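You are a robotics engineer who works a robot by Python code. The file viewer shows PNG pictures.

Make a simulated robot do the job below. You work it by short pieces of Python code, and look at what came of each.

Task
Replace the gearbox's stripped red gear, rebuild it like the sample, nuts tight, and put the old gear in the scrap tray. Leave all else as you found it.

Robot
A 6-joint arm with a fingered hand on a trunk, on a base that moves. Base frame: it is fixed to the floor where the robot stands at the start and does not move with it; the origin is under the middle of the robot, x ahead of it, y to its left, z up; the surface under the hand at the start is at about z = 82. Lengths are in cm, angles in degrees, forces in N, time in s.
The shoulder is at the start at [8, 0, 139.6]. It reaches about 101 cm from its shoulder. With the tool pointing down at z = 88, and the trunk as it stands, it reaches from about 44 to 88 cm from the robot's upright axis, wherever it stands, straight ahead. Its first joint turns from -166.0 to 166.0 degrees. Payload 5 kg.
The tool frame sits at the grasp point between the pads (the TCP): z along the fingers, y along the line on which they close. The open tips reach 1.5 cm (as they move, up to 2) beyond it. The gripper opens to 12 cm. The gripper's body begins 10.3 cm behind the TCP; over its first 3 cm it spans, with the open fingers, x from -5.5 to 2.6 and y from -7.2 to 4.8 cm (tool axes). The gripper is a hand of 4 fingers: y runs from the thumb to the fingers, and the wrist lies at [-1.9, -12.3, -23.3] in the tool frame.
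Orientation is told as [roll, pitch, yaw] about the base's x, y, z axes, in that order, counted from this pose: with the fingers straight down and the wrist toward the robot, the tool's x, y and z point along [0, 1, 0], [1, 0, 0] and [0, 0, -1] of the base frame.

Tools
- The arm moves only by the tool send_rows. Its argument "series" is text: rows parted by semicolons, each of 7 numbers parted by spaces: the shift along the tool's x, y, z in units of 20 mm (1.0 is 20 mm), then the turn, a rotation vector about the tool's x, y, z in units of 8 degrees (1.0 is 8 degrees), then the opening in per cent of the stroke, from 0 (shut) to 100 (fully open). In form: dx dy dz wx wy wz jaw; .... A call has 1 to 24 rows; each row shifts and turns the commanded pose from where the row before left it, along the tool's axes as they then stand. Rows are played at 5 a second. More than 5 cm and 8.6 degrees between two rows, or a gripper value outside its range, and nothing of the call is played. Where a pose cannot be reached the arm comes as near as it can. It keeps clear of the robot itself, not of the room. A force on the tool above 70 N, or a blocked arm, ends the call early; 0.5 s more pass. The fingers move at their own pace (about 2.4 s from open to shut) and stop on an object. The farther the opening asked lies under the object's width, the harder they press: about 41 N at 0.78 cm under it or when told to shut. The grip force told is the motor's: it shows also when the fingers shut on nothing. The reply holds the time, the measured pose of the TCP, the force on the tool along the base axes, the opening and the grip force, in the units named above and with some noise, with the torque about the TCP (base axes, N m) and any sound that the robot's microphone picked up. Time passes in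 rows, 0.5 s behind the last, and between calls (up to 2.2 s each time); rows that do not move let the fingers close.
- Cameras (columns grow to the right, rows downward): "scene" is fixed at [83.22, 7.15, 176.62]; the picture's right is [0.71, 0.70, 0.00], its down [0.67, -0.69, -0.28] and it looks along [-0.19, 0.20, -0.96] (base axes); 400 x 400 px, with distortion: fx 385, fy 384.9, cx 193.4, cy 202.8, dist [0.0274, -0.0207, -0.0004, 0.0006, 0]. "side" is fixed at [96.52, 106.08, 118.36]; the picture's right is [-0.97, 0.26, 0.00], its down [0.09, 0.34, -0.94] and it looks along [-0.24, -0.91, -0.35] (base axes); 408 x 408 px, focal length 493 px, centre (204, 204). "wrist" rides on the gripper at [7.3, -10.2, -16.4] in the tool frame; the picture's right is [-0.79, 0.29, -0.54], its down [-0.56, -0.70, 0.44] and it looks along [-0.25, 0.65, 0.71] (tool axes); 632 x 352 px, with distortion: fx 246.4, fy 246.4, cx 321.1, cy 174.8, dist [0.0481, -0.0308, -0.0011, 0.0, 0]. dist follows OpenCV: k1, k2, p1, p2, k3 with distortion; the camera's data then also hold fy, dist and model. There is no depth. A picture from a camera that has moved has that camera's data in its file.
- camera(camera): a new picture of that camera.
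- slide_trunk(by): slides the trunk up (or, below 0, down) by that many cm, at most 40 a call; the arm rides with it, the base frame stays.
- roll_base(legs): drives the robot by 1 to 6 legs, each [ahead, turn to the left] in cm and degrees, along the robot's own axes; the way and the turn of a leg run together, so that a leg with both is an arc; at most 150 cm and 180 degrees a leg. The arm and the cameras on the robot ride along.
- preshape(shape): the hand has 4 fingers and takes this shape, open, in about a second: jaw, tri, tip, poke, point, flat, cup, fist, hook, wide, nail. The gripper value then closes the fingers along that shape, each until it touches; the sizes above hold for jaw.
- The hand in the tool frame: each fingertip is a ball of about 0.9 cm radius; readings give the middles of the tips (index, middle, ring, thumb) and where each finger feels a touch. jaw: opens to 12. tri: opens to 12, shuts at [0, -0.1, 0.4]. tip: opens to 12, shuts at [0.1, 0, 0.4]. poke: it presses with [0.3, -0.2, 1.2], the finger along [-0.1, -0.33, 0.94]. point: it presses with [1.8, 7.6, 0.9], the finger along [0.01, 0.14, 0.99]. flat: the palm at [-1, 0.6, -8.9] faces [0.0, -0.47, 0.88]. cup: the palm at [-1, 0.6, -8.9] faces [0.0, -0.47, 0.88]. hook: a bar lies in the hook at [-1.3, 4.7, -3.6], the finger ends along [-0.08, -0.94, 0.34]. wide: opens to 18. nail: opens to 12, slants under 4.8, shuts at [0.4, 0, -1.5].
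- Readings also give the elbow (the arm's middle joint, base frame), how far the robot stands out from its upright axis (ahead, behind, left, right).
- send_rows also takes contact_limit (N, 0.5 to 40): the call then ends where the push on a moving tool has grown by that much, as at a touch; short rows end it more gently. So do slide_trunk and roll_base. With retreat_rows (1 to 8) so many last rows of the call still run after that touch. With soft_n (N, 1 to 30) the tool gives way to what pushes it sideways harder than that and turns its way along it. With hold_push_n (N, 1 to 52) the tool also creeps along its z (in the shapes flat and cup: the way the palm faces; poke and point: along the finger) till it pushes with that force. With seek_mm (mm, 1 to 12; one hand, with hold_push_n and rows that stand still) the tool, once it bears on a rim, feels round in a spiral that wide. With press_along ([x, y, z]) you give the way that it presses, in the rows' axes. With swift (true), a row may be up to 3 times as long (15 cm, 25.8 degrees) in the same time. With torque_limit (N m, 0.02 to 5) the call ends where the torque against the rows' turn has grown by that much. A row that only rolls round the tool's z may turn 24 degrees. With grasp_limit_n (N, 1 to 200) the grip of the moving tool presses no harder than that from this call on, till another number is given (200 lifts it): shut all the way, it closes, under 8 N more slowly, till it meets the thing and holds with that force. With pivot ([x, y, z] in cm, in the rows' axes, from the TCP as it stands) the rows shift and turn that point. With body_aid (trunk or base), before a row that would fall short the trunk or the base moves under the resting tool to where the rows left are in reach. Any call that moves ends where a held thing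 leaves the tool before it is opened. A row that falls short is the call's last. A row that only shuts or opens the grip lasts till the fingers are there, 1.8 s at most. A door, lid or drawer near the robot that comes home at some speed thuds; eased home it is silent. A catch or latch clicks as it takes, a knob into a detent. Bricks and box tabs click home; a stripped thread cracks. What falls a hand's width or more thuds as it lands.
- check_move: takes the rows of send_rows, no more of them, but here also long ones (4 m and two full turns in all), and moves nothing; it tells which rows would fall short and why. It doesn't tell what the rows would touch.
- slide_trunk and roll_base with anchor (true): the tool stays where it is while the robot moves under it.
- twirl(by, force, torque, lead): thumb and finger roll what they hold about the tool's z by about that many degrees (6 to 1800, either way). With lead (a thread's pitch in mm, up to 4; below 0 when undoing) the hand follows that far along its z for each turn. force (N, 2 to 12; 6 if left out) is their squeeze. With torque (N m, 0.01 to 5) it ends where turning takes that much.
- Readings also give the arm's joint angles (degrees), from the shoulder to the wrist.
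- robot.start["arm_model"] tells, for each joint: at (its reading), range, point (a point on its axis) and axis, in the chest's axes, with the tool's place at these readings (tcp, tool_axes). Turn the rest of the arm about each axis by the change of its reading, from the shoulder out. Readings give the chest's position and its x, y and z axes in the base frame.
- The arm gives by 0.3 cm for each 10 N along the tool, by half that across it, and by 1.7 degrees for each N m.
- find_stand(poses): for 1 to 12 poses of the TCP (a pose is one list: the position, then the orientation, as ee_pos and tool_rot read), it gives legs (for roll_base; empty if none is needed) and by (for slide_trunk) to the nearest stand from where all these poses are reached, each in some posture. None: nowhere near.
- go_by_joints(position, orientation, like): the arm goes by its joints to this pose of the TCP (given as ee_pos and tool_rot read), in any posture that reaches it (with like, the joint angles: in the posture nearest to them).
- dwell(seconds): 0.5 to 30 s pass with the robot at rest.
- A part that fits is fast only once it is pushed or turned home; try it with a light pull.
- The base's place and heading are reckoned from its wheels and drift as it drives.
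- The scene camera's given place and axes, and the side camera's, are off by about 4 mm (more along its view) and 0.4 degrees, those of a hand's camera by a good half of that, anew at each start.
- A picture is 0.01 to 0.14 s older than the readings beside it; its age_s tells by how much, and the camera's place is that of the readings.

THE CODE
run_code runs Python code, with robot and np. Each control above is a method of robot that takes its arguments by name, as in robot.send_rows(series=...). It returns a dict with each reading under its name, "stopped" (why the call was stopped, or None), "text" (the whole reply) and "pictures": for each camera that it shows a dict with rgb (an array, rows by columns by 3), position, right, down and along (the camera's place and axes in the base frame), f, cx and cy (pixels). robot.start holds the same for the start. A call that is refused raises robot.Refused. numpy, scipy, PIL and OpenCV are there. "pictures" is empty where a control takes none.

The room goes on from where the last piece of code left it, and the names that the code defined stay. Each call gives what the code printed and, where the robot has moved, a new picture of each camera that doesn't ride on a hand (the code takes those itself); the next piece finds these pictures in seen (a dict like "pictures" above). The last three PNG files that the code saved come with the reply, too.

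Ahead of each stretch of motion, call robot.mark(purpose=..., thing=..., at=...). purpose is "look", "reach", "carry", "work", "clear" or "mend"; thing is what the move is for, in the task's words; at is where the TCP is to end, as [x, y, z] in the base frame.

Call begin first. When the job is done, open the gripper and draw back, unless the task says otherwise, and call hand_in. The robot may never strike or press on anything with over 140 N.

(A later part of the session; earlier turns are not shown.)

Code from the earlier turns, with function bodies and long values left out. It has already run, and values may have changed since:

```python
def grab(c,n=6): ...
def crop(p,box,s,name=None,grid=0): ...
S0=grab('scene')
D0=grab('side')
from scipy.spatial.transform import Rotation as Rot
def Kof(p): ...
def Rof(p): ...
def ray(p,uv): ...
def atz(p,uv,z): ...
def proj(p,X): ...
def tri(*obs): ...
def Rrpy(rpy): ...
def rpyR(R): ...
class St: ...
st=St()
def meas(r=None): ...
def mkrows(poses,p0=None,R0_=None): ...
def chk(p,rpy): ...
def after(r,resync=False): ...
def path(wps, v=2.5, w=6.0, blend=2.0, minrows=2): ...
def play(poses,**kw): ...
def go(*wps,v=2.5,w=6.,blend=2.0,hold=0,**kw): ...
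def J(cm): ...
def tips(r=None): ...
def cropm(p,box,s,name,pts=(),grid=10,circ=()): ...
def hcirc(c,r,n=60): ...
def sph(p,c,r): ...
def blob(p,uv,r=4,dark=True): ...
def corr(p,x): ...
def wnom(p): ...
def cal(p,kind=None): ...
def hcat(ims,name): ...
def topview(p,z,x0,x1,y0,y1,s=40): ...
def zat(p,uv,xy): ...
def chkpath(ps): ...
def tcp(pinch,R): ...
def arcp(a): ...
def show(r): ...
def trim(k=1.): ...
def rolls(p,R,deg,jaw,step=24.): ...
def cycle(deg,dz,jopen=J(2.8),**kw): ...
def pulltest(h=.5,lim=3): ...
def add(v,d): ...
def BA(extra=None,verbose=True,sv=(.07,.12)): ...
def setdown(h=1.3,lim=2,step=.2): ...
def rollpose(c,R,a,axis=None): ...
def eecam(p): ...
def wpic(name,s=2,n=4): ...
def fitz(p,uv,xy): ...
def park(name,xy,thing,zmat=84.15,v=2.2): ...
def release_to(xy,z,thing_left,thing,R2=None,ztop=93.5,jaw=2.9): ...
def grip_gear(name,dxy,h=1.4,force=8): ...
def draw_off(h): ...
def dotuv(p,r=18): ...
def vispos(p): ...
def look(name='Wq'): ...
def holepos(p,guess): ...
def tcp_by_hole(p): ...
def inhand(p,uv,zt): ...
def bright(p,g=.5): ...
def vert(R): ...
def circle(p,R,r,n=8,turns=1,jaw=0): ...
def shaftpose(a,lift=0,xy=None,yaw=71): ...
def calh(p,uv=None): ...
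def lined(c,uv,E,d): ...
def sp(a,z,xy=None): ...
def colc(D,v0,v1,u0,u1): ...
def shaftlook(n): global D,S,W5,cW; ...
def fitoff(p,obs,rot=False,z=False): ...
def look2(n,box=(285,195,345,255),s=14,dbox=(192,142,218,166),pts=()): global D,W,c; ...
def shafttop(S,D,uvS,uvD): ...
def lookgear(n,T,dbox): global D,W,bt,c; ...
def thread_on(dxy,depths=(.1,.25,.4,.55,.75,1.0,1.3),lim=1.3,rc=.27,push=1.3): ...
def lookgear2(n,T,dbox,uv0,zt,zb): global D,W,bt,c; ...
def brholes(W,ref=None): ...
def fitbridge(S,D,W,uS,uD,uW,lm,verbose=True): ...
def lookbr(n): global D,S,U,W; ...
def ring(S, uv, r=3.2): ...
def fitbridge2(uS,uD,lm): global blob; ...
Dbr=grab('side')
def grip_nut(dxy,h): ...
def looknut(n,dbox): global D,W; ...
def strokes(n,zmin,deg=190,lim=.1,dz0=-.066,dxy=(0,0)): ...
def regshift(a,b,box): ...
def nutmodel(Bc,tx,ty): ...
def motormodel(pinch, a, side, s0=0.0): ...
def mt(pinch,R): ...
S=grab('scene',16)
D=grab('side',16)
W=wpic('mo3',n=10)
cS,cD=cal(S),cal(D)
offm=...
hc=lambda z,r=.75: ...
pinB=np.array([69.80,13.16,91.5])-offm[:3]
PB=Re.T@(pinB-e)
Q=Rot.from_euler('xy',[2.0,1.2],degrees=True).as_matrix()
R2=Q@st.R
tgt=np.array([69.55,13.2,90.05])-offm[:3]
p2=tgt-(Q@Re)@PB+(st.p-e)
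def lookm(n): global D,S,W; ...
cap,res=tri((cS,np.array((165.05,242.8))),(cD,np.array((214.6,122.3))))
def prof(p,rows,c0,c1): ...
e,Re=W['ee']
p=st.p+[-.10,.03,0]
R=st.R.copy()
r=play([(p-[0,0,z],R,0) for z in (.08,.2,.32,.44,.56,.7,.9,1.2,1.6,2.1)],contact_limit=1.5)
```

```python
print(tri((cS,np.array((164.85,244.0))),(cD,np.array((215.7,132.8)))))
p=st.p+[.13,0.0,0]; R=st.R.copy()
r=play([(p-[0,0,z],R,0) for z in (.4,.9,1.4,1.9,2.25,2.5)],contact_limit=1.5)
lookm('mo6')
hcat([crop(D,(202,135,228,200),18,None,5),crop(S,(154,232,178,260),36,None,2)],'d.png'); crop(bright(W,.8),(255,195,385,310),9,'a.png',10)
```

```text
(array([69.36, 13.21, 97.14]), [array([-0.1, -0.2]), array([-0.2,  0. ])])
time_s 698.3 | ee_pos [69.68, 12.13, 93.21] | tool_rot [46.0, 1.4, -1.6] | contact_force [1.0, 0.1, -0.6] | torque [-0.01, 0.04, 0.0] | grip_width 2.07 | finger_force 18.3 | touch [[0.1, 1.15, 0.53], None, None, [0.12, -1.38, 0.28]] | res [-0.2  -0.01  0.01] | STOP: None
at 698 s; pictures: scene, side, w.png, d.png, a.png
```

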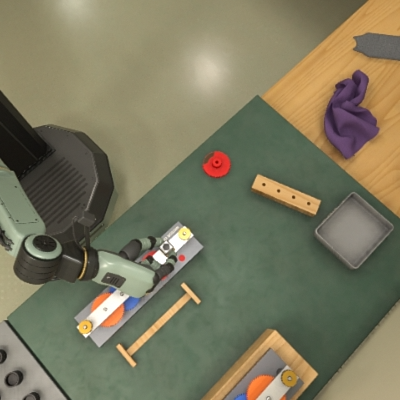

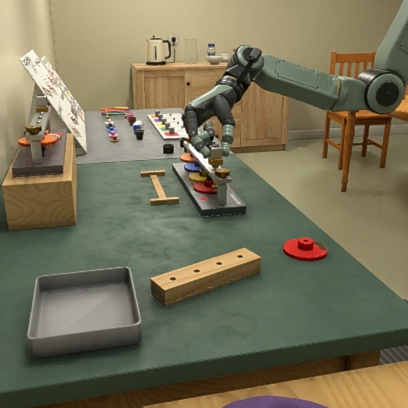

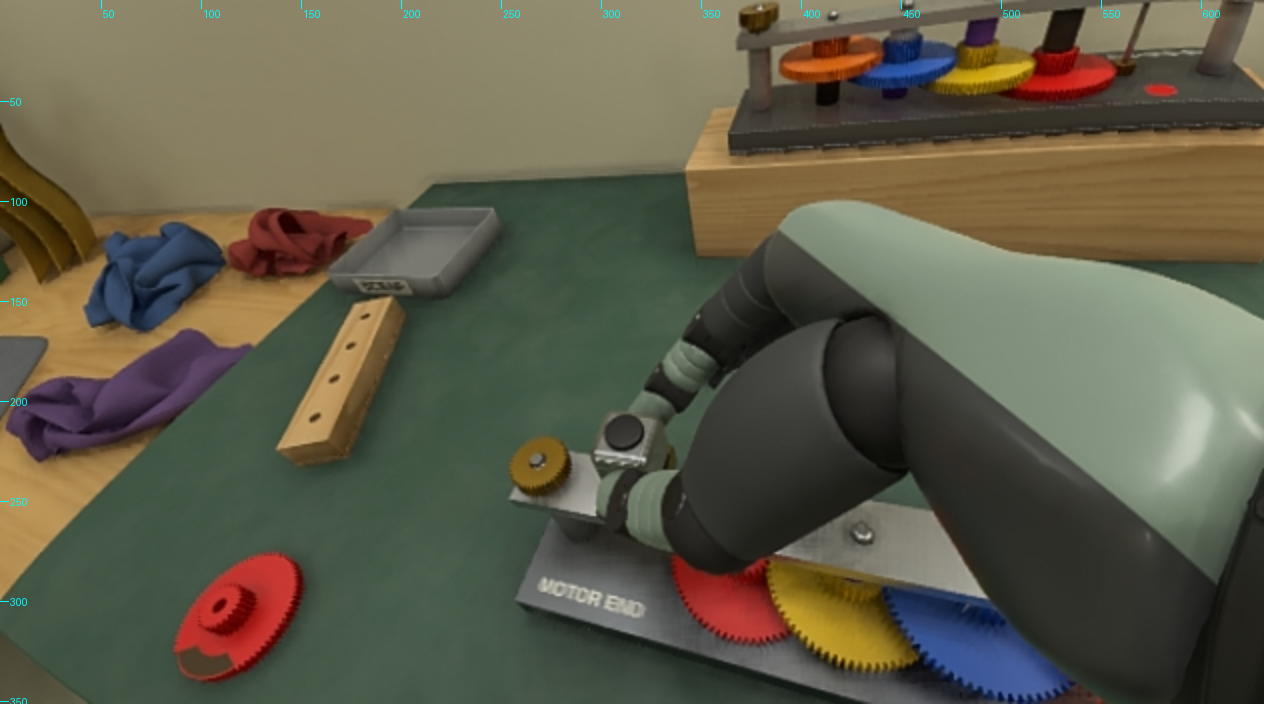

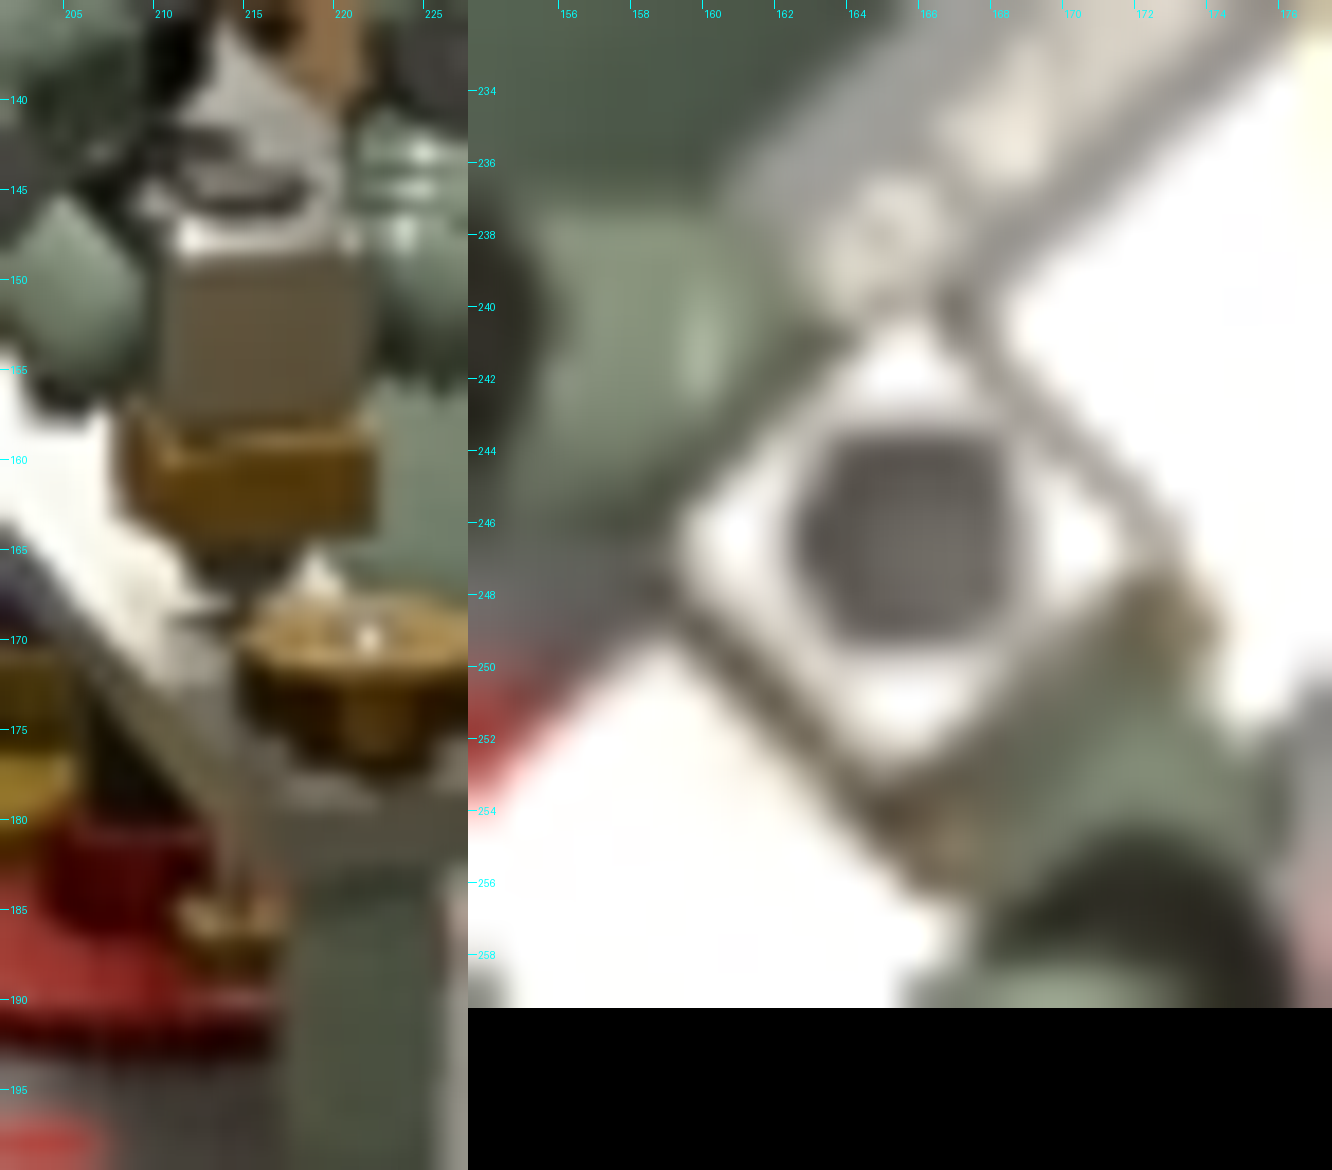

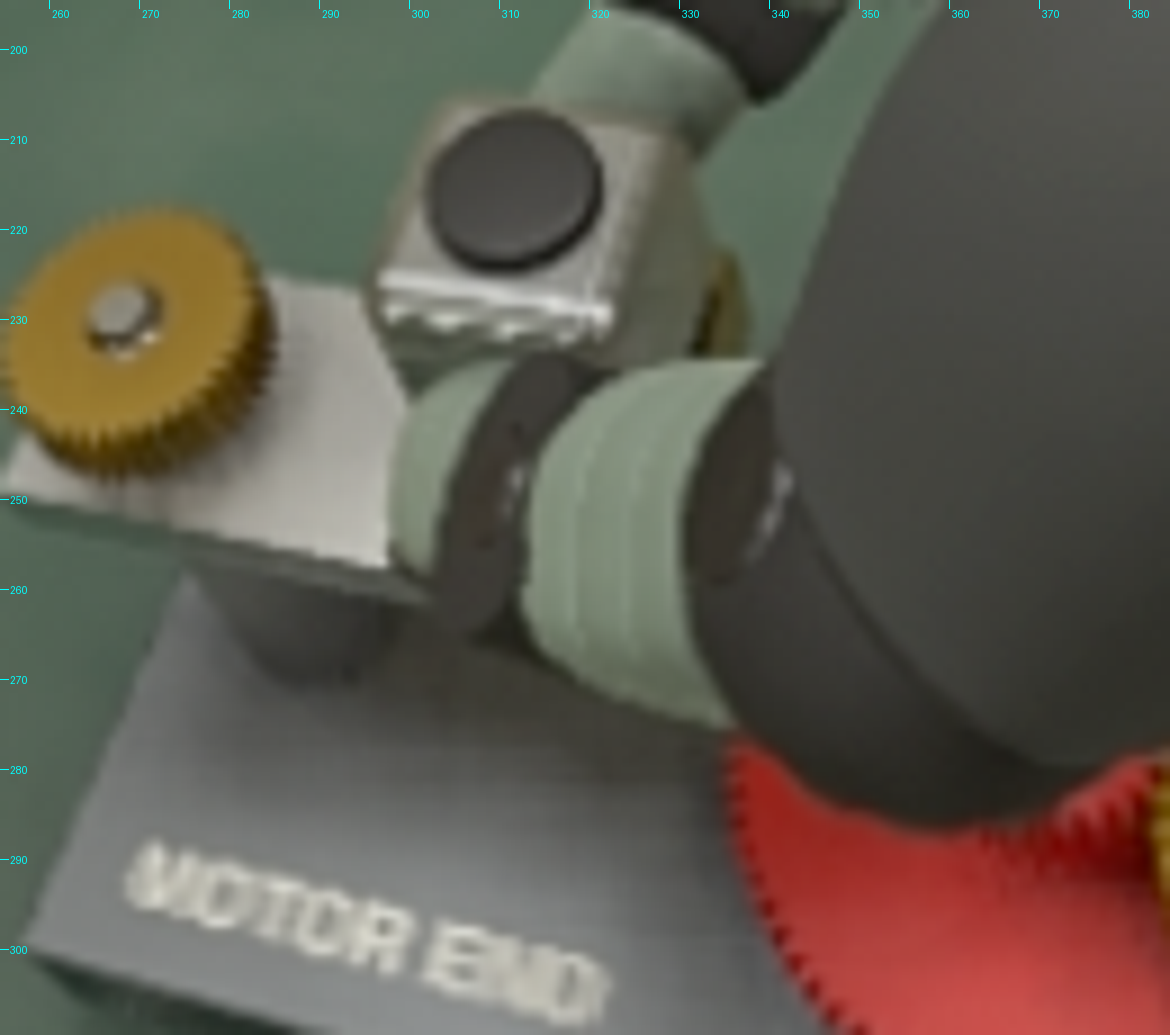

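```python
print(tri((cS,np.array((165.75,246.5))),(cD,np.array((214.9,144.6)))))
hcat([crop(D0,(202,135,228,200),16,None,5),crop(D,(202,135,228,200),16,None,5),crop(S0,(156,236,178,260),24,None,2),crop(S,(156,236,178,260),24,None,2)],'d.png')
def dark(p,uv,r=4):
    g=p['rgb'].astype(float).mean(2); u,v=int(round(uv[0])),int(round(uv[1])); yy,xx=np.mgrid[v-r:v+r+1,u-r:u+r+1]
    m=np.clip((215-g[v-r:v+r+1,u-r:u+r+1])/100,0,1)*(np.hypot(xx-uv[0],yy-uv[1])<4.1); return np.array([(m*xx).sum(),(m*yy).sum()])/m.sum()
a=dark(S0,(166.3,247.3)); b=dark(S,(165.75,246.5)); print(a,b, atz(cS,a,93.5),atz(cS,b,94.7))
```

```text
(array([69.48, 13.14, 94.72]), [array([-0.1, -0.1]), array([-0.2,  0. ])])
[166.40951022 246.98611507] [165.72123402 246.4352418 ] [69.48862721 13.25120964 93.5       ] [69.49712122 13.14243138 94.7       ]
at 698 s; pictures: d.png
```

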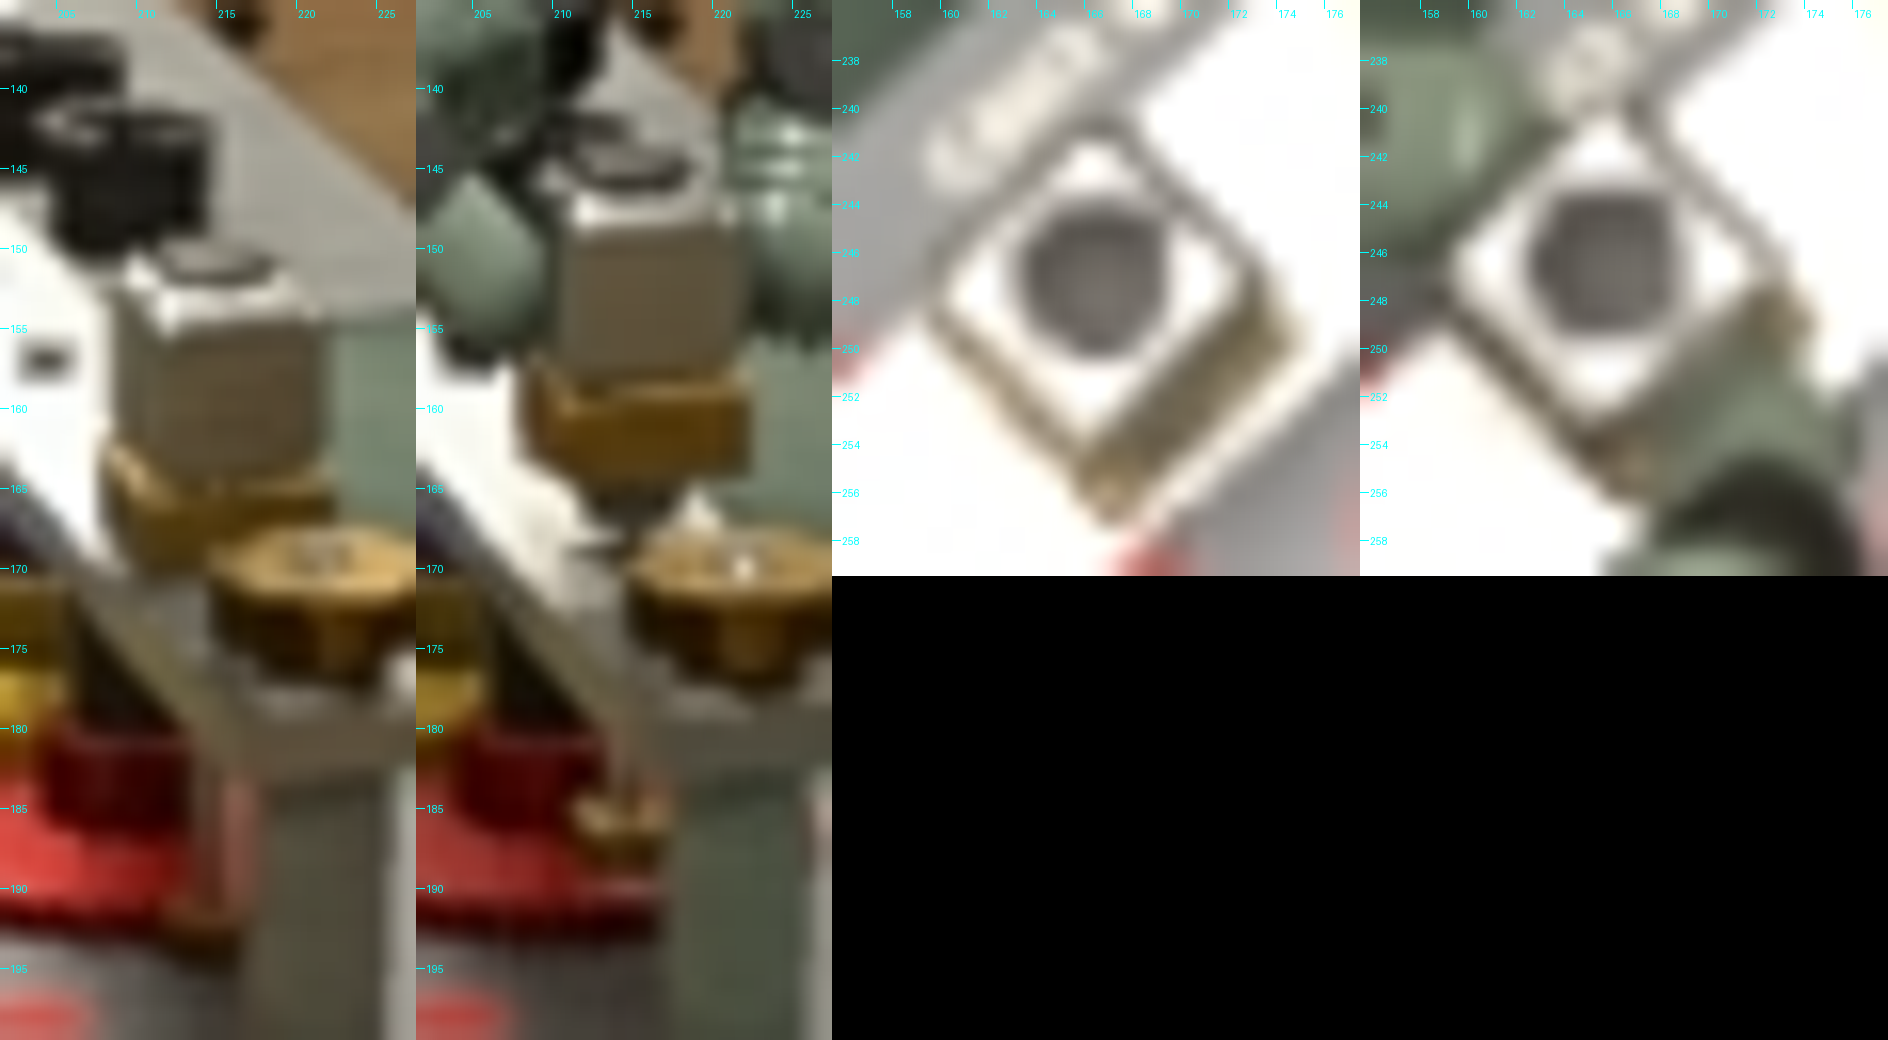

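```python
robot.mark(purpose='work',thing='motor',at=[69.9,12.2,92.0])
p=st.p+[.03,.09,0]; R=st.R.copy()
r=play([(p-[0,0,z],R,0) for z in (.1,.25,.4,.55,.7,.85,1.0,1.15,1.3,1.45)],contact_limit=3)
print(r['text'])
lookm('mo7')
hcat([crop(D0,(202,135,228,200),16,None,5),crop(D,(202,135,228,200),16,None,5),crop(S0,(156,236,178,260),24,None,2),crop(S,(156,236,178,260),24,None,2)],'d.png'); crop(bright(W,.8),(255,195,385,310),9,'a.png',10)
```

```text
time_s 701.0 | ee_pos [69.75, 12.17, 92.09] | tool_rot [46.0, 1.4, -1.7] | contact_force [-0.2, -0.9, 1.0] | torque [0.01, 0.01, -0.02] | grip_width 2.05 | finger_force 17.8 | touch [[0.2, 1.03, 0.5], None, None, [0.13, -1.29, 0.36]] | res [0. 0. 0.] | STOP: stopped in row 10: the force on the tool changed by as much as was asked; the commanded pose now lies on the row's line, as far along as the tool got
time_s: 701.0
ee_pos: [69.75, 12.17, 92.09]
tool_rot: [46.0, 1.4, -1.7]
contact_force: [-0.2, -0.9, 1.0]
torque: [0.01, 0.01, -0.02]
grip_width: 2.05
finger_force: 17.8
shape: tip
fingertips: [[0.28, 1.65, 0.56], [-1.07, -0.33, -6.83], [-3.36, -0.58, -7.83], [-0.04, -2.1, 0.28]]
touch: [[0.2, 1.03, 0.5], -, -, [0.13, -1.29, 0.36]]
joint angles: [6.2, 17.0, 0.0, 88.9, 41.8, -68.9, 9.8]
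elbow: [23.92, -1.94, 101.83]
joints allow a turn about the tool's z of: [100.0, -80.0]
trunk travel left (down, up): [-67.4, 16.6]
robot x, y, heading: [0.06, 0.03, -0.3]
stands out: [74.7, 29.6, 33.8, 33.8]
chest position: [0.21, -0.14, 139.42]
chest axes: [[1.0, -0.0044, 0.0001], [0.0044, 1.0, 0.0], [-0.0001, 0.0, 1.0]]
stopped in row 10: the force on the tool changed by as much as was asked; the commanded pose now lies on the row's line, as far along as the tool got
at 701 s; pictures: scene, side, w.png, d.png, a.png
```

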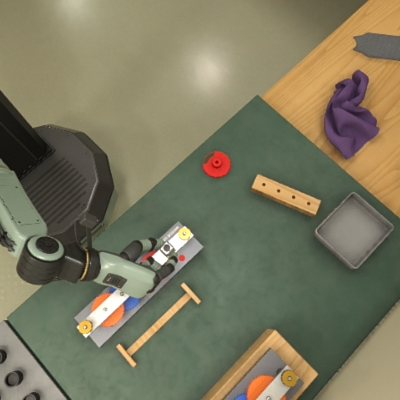

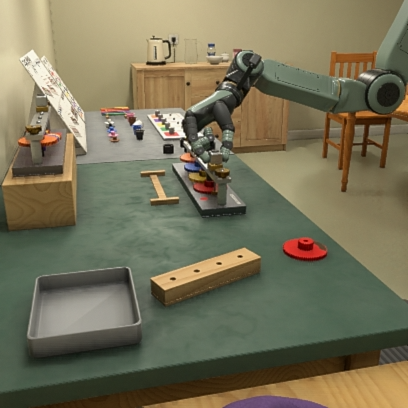

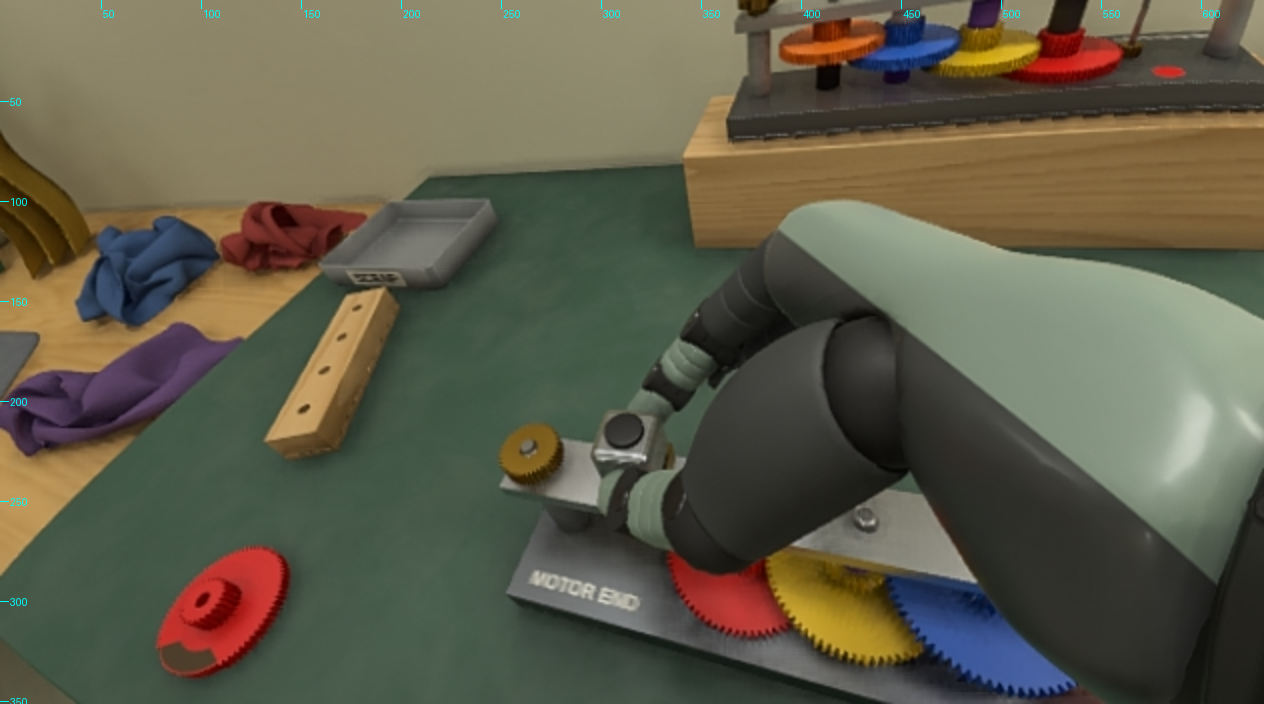

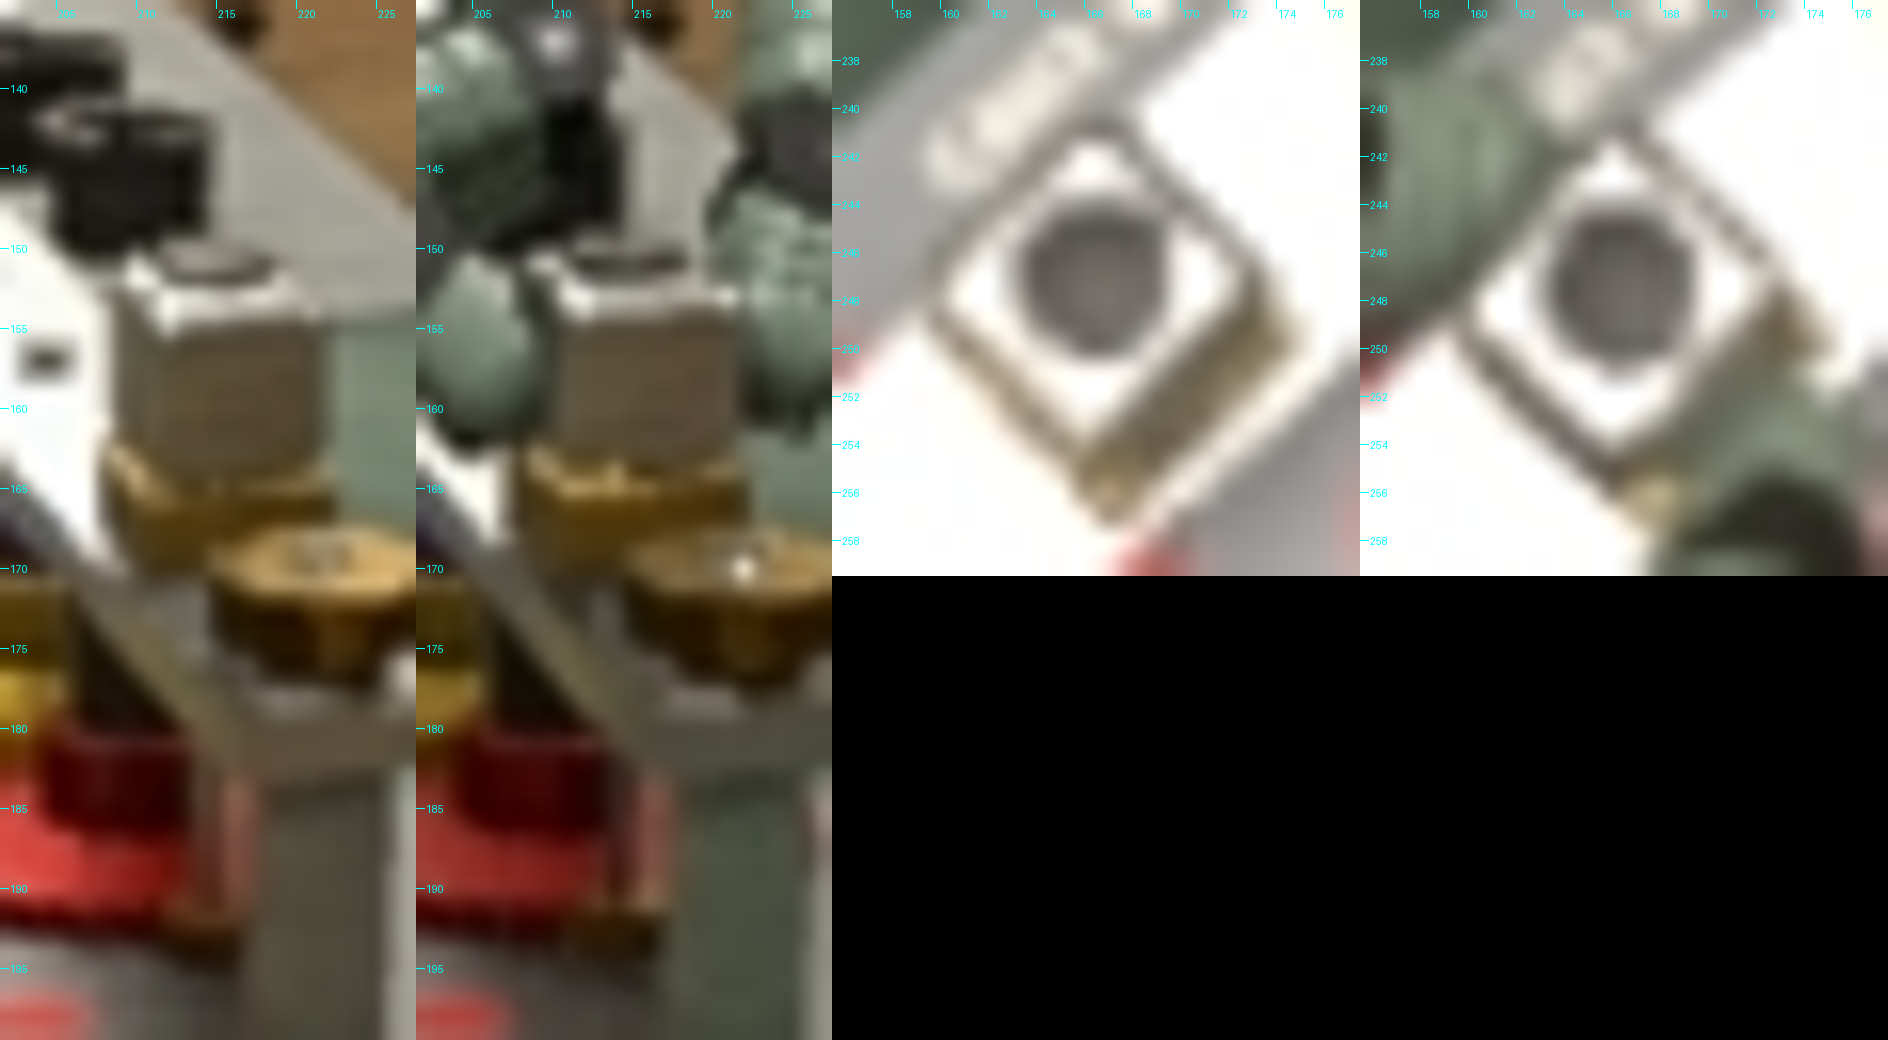

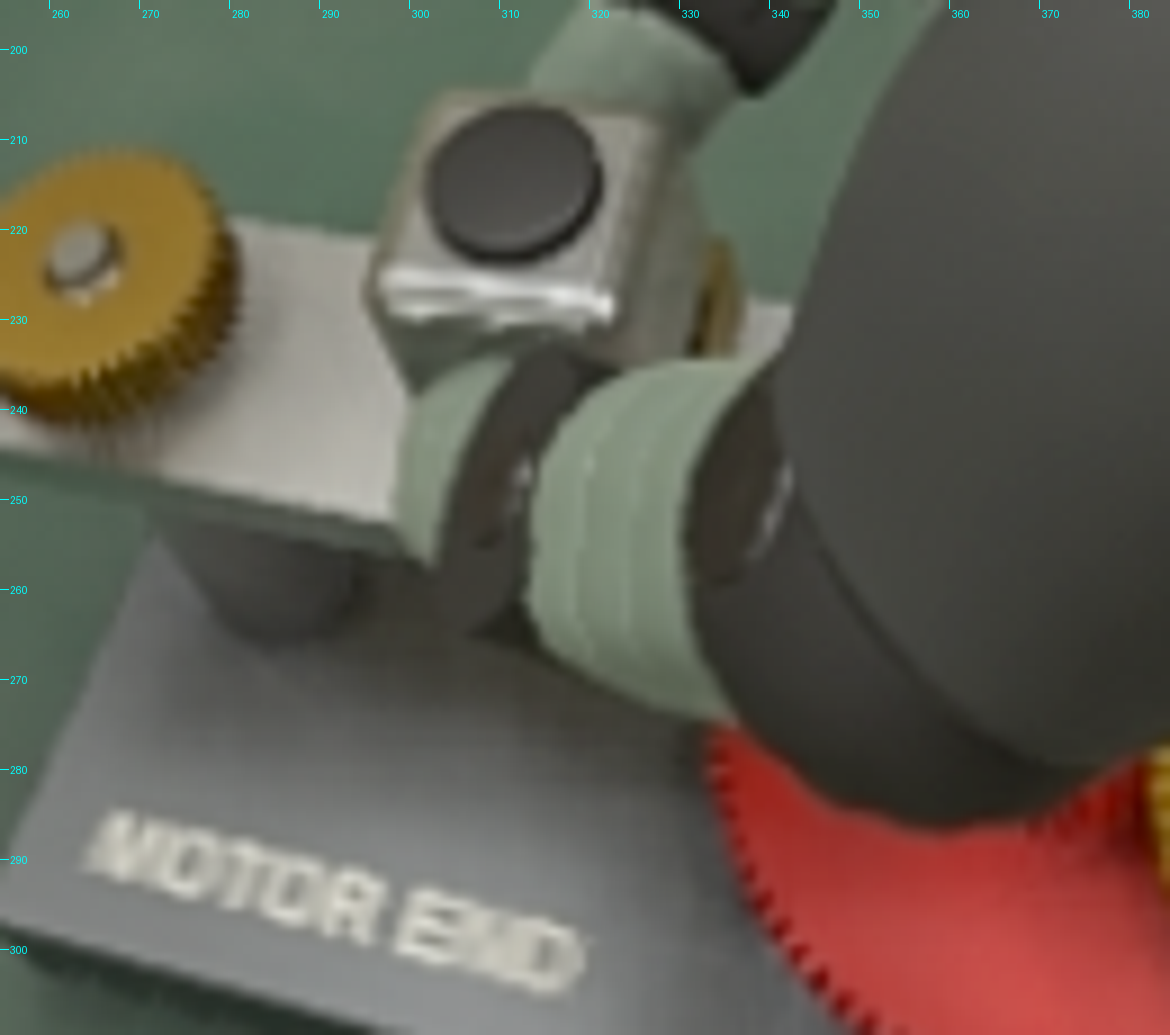

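```python
p=np.r_[p[:2],st.p[2]]
st.p=p.copy(); st.R=R.copy()
r=play([(p-[0,0,z],R,0) for z in (.1,.2,.3,.4,.5,.6,.7,.8)],contact_limit=12)
print(r['text'])
lookm('mo8')
hcat([crop(D0,(202,135,228,200),16,None,5),crop(D,(202,135,228,200),16,None,5),crop(S0,(156,236,178,260),24,None,2),crop(S,(156,236,178,260),24,None,2)],'d.png'); crop(bright(W,.8),(255,195,385,310),9,'a.png',10)
```

```text
time_s 703.0 | ee_pos [69.68, 12.11, 91.92] | tool_rot [46.2, 1.0, -1.5] | contact_force [-2.8, -0.4, 12.8] | torque [0.01, 0.0, 0.09] | grip_width 2.12 | finger_force 17.9 | touch [[0.2, 1.12, 0.5], None, None, [0.25, -1.36, 0.31]] | heard snap | res [-0.23 -0.12  0.63] | STOP: None
time_s: 703.0
ee_pos: [69.68, 12.11, 91.92]
tool_rot: [46.2, 1.0, -1.5]
contact_force: [-2.8, -0.4, 12.8]
torque: [0.01, 0.0, 0.09]
grip_width: 2.12
finger_force: 17.9
shape: tip
fingertips: [[0.24, 1.7, 0.5], [-1.07, -0.33, -6.83], [-3.36, -0.58, -7.83], [0.11, -2.11, 0.27]]
touch: [[0.2, 1.12, 0.5], -, -, [0.25, -1.36, 0.31]]
joint angles: [6.3, 17.0, 0.0, 88.1, 42.4, -68.2, 8.9]
elbow: [23.92, -1.94, 101.83]
joints allow a turn about the tool's z of: [110.0, -80.0]
trunk travel left (down, up): [-67.4, 16.6]
robot x, y, heading: [0.05, 0.03, -0.3]
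stands out: [74.6, 29.6, 33.8, 33.8]
chest position: [0.21, -0.05, 139.37]
chest axes: [[1.0, -0.0044, 0.0014], [0.0044, 1.0, 0.0004], [-0.0014, -0.0003, 1.0]]
heard: snap
at 703 s; pictures: scene, side, w.png, d.png, a.png
```

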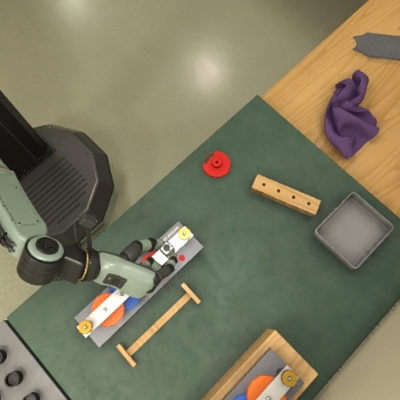

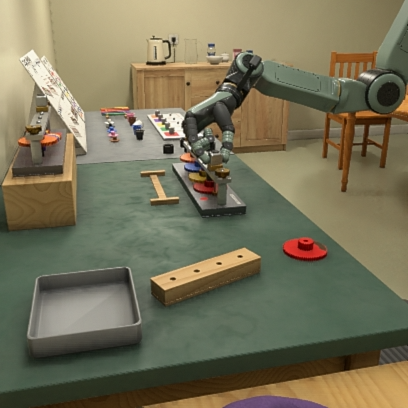

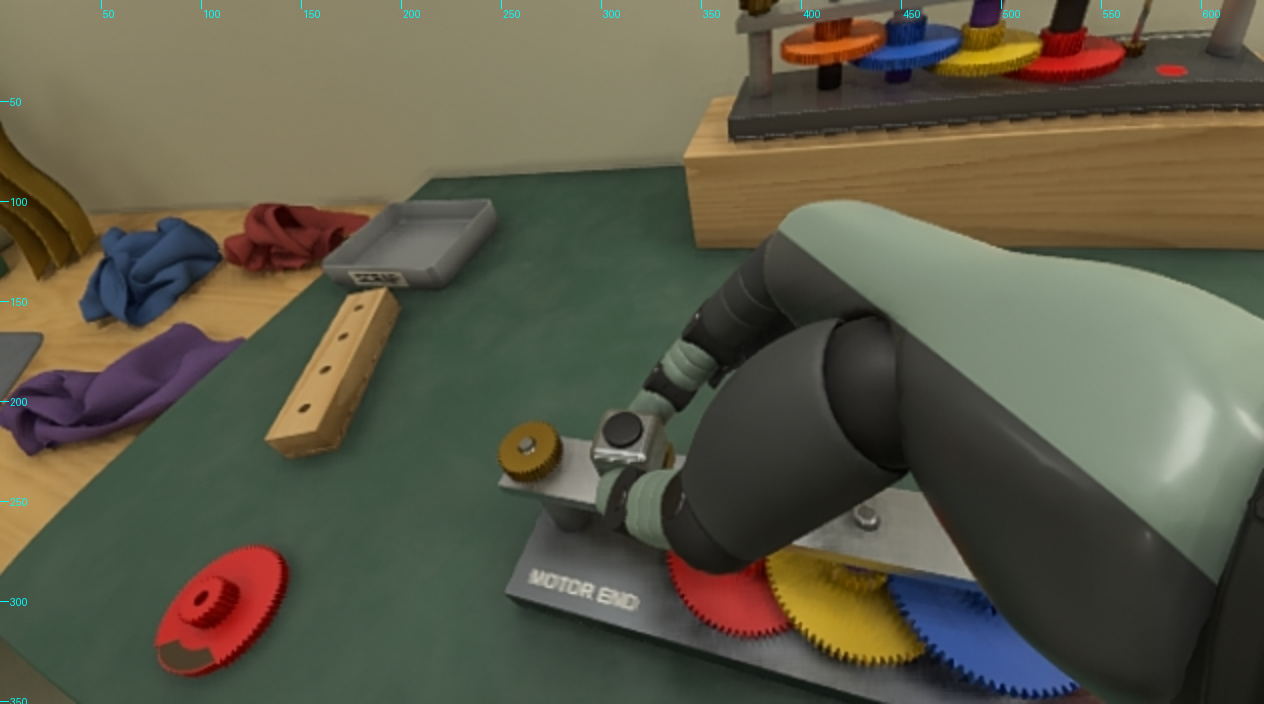

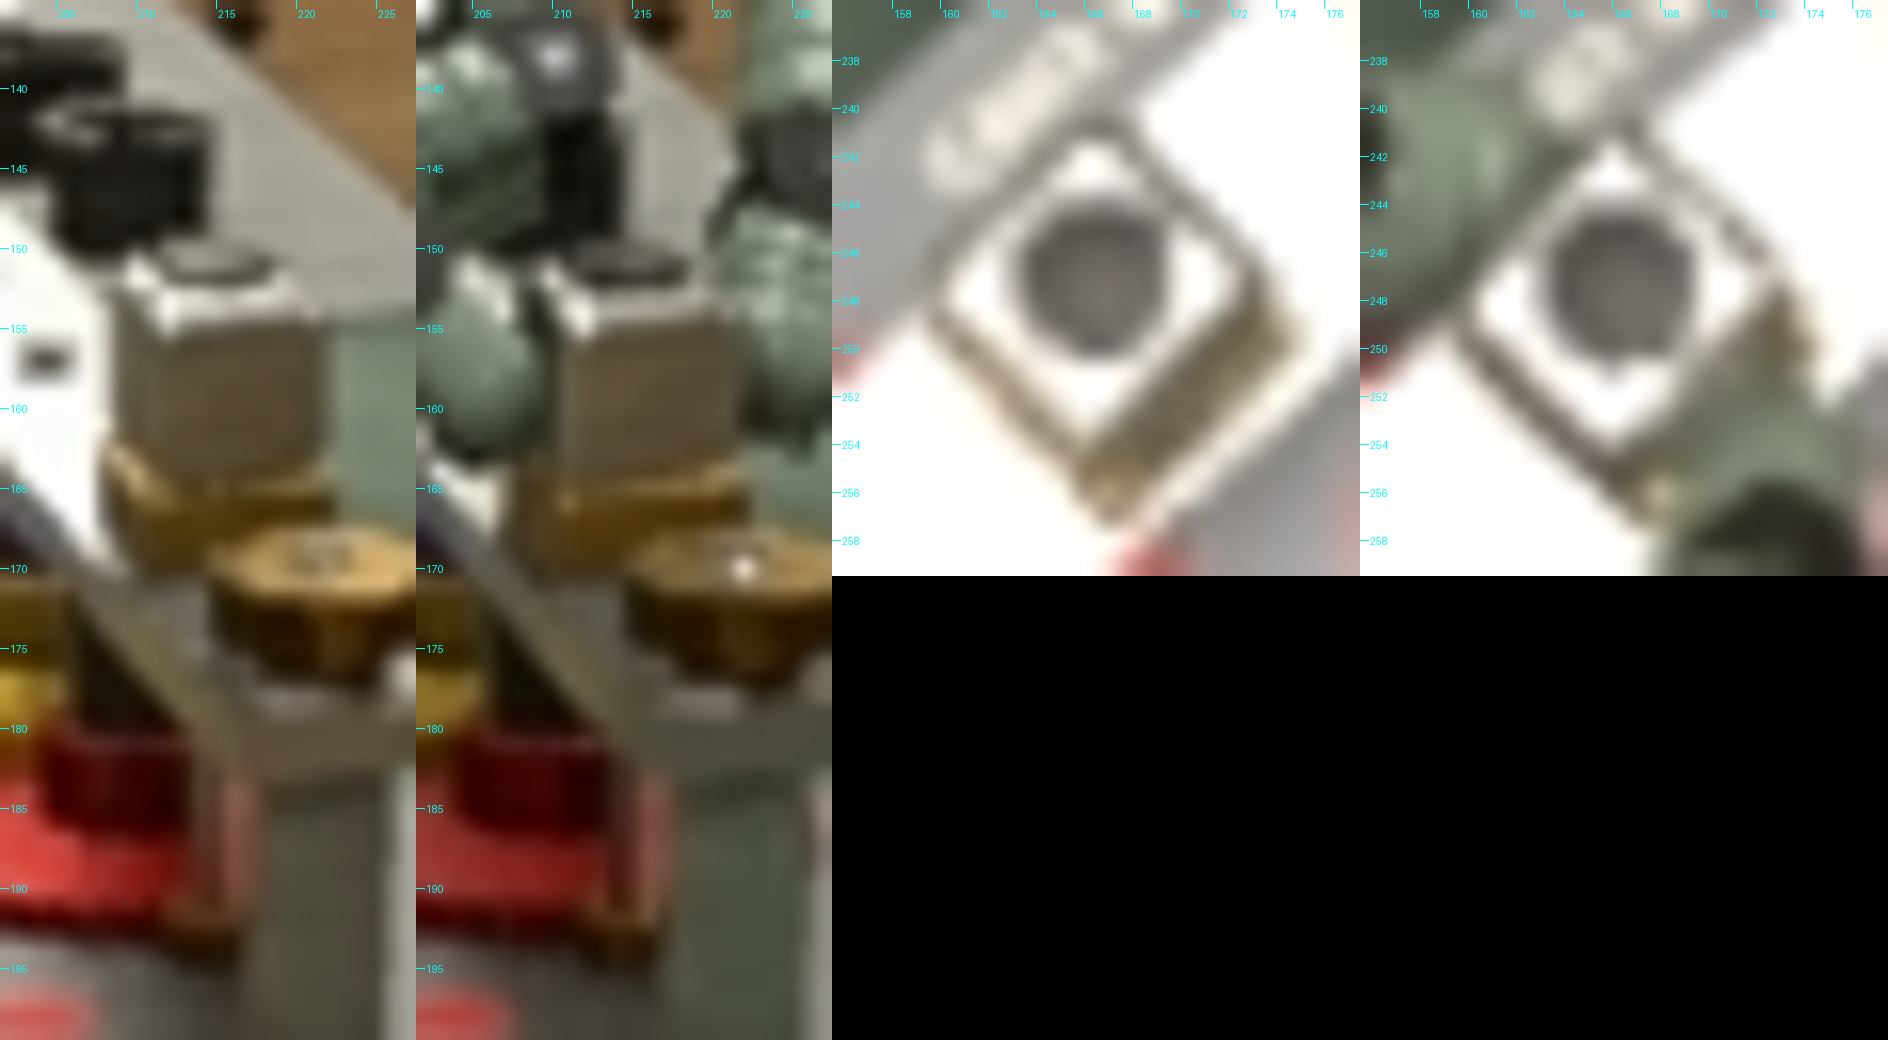

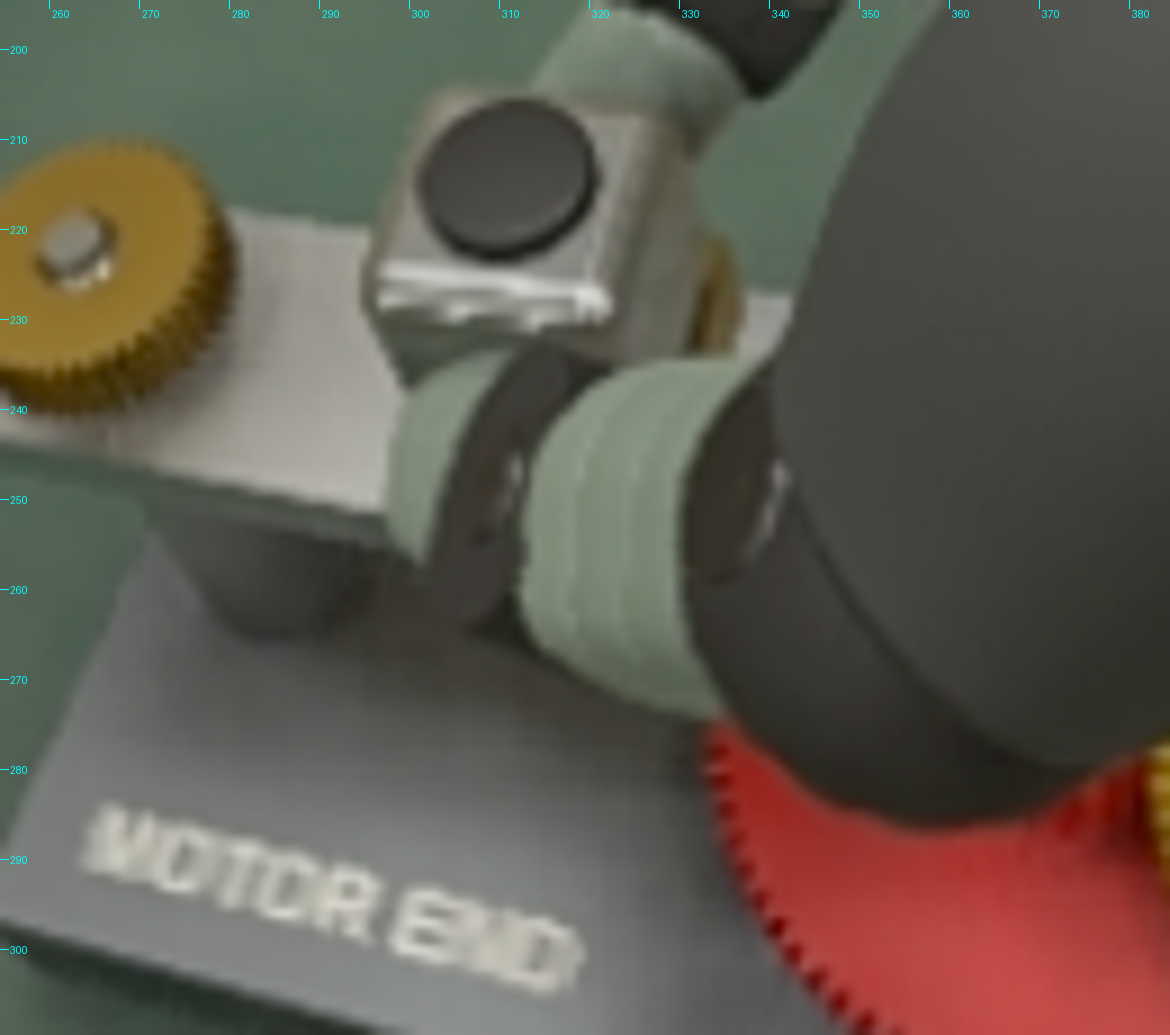

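```python
p=st.p.copy(); p[:2]+=[-.05,-.03]; R=st.R.copy()
r=play([(np.r_[p[:2],z],R,0) for z in (91.6,91.9,92.05,92.18,92.18,92.18)])
print(r['text'])
D=grab('side',12); hcat([crop(D0,(202,135,228,200),16,None,5),crop(D,(202,135,228,200),16,None,5)],'d.png')
```

```text
time_s 704.3 | ee_pos [69.77, 12.21, 92.08] | tool_rot [46.1, 1.5, -1.5] | contact_force [-2.3, 0.8, -1.0] | mean force [-1.15, 1.36, -1.15] | torque [-0.01, -0.04, 0.04] | grip_width 2.12 | finger_force 17.9 | touch [[0.1, 1.07, 0.45], None, None, [0.13, -1.38, 0.27]] | res [-0.09  0.01 -0.1 ] | STOP: None
time_s: 704.3
ee_pos: [69.77, 12.21, 92.08]
tool_rot: [46.1, 1.5, -1.5]
contact_force: [-2.3, 0.8, -1.0]
mean force: [-1.15, 1.36, -1.15]
torque: [-0.01, -0.04, 0.04]
grip_width: 2.12
finger_force: 17.9
shape: tip
fingertips: [[0.24, 1.7, 0.5], [-1.07, -0.33, -6.83], [-3.36, -0.58, -7.83], [0.01, -2.07, 0.26]]
touch: [[0.1, 1.07, 0.45], -, -, [0.13, -1.38, 0.27]]
joint angles: [6.2, 17.0, 0.0, 88.8, 41.9, -68.9, 9.6]
elbow: [23.92, -1.94, 101.83]
joints allow a turn about the tool's z of: [100.0, -80.0]
trunk travel left (down, up): [-67.4, 16.6]
robot x, y, heading: [0.05, 0.03, -0.3]
stands out: [74.6, 29.6, 33.8, 33.8]
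chest position: [0.32, 0.04, 139.43]
chest axes: [[1.0, -0.0042, -0.0001], [0.0042, 1.0, -0.0002], [0.0001, 0.0002, 1.0]]
at 704 s; pictures: scene, side, d.png
```

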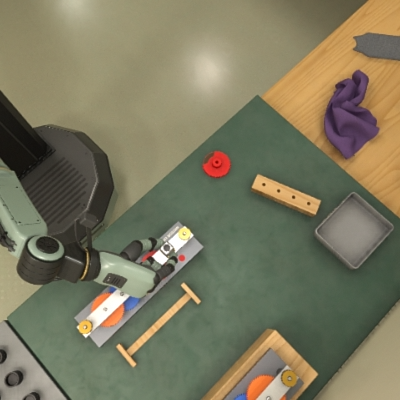

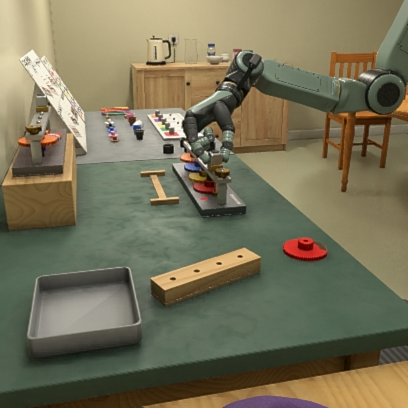

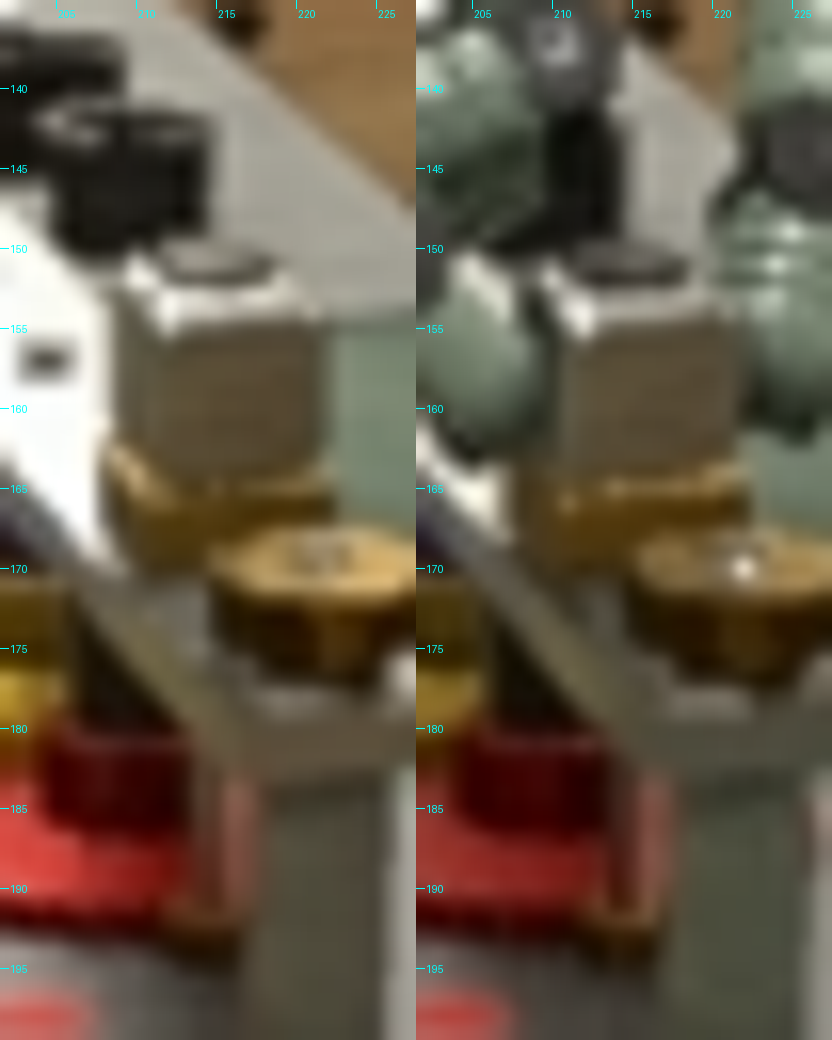

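```python
r=play([(np.r_[p[:2],z],R,0) for z in (92.31,92.31,92.31,92.31)])
print(r['text'])
D=grab('side',12); hcat([crop(D0,(202,135,228,200),16,None,5),crop(D,(202,135,228,200),16,None,5)],'d.png')
```

```text
time_s 705.2 | ee_pos [69.72, 12.21, 92.01] | tool_rot [45.8, 1.5, -1.7] | contact_force [0.9, 1.2, -6.8] | mean force [0.08, 0.95, -6.23] | torque [-0.01, -0.02, 0.02] | grip_width 2.11 | finger_force 17.7 | touch [[0.09, 1.25, 0.47], None, None, [0.03, -1.21, 0.39]] | res [-0.14  0.01 -0.3 ] | STOP: None
time_s: 705.2
ee_pos: [69.72, 12.21, 92.01]
tool_rot: [45.8, 1.5, -1.7]
contact_force: [0.9, 1.2, -6.8]
mean force: [0.08, 0.95, -6.23]
torque: [-0.01, -0.02, 0.02]
grip_width: 2.11
finger_force: 17.7
shape: tip
fingertips: [[0.1, 1.81, 0.55], [-1.07, -0.33, -6.83], [-3.36, -0.58, -7.83], [0.01, -2.0, 0.27]]
touch: [[0.09, 1.25, 0.47], -, -, [0.03, -1.21, 0.39]]
joint angles: [6.2, 16.8, 0.0, 89.2, 41.7, -69.0, 9.9]
elbow: [23.79, -1.9, 101.28]
joints allow a turn about the tool's z of: [100.0, -80.0]
trunk travel left (down, up): [-67.4, 16.6]
robot x, y, heading: [0.06, 0.03, -0.4]
stands out: [74.6, 29.6, 33.8, 33.8]
chest position: [0.5, 0.1, 139.33]
chest axes: [[1.0, -0.0044, -0.0008], [0.0044, 1.0, -0.0003], [0.0008, 0.0003, 1.0]]
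at 705 s; pictures: scene, side, d.png
```

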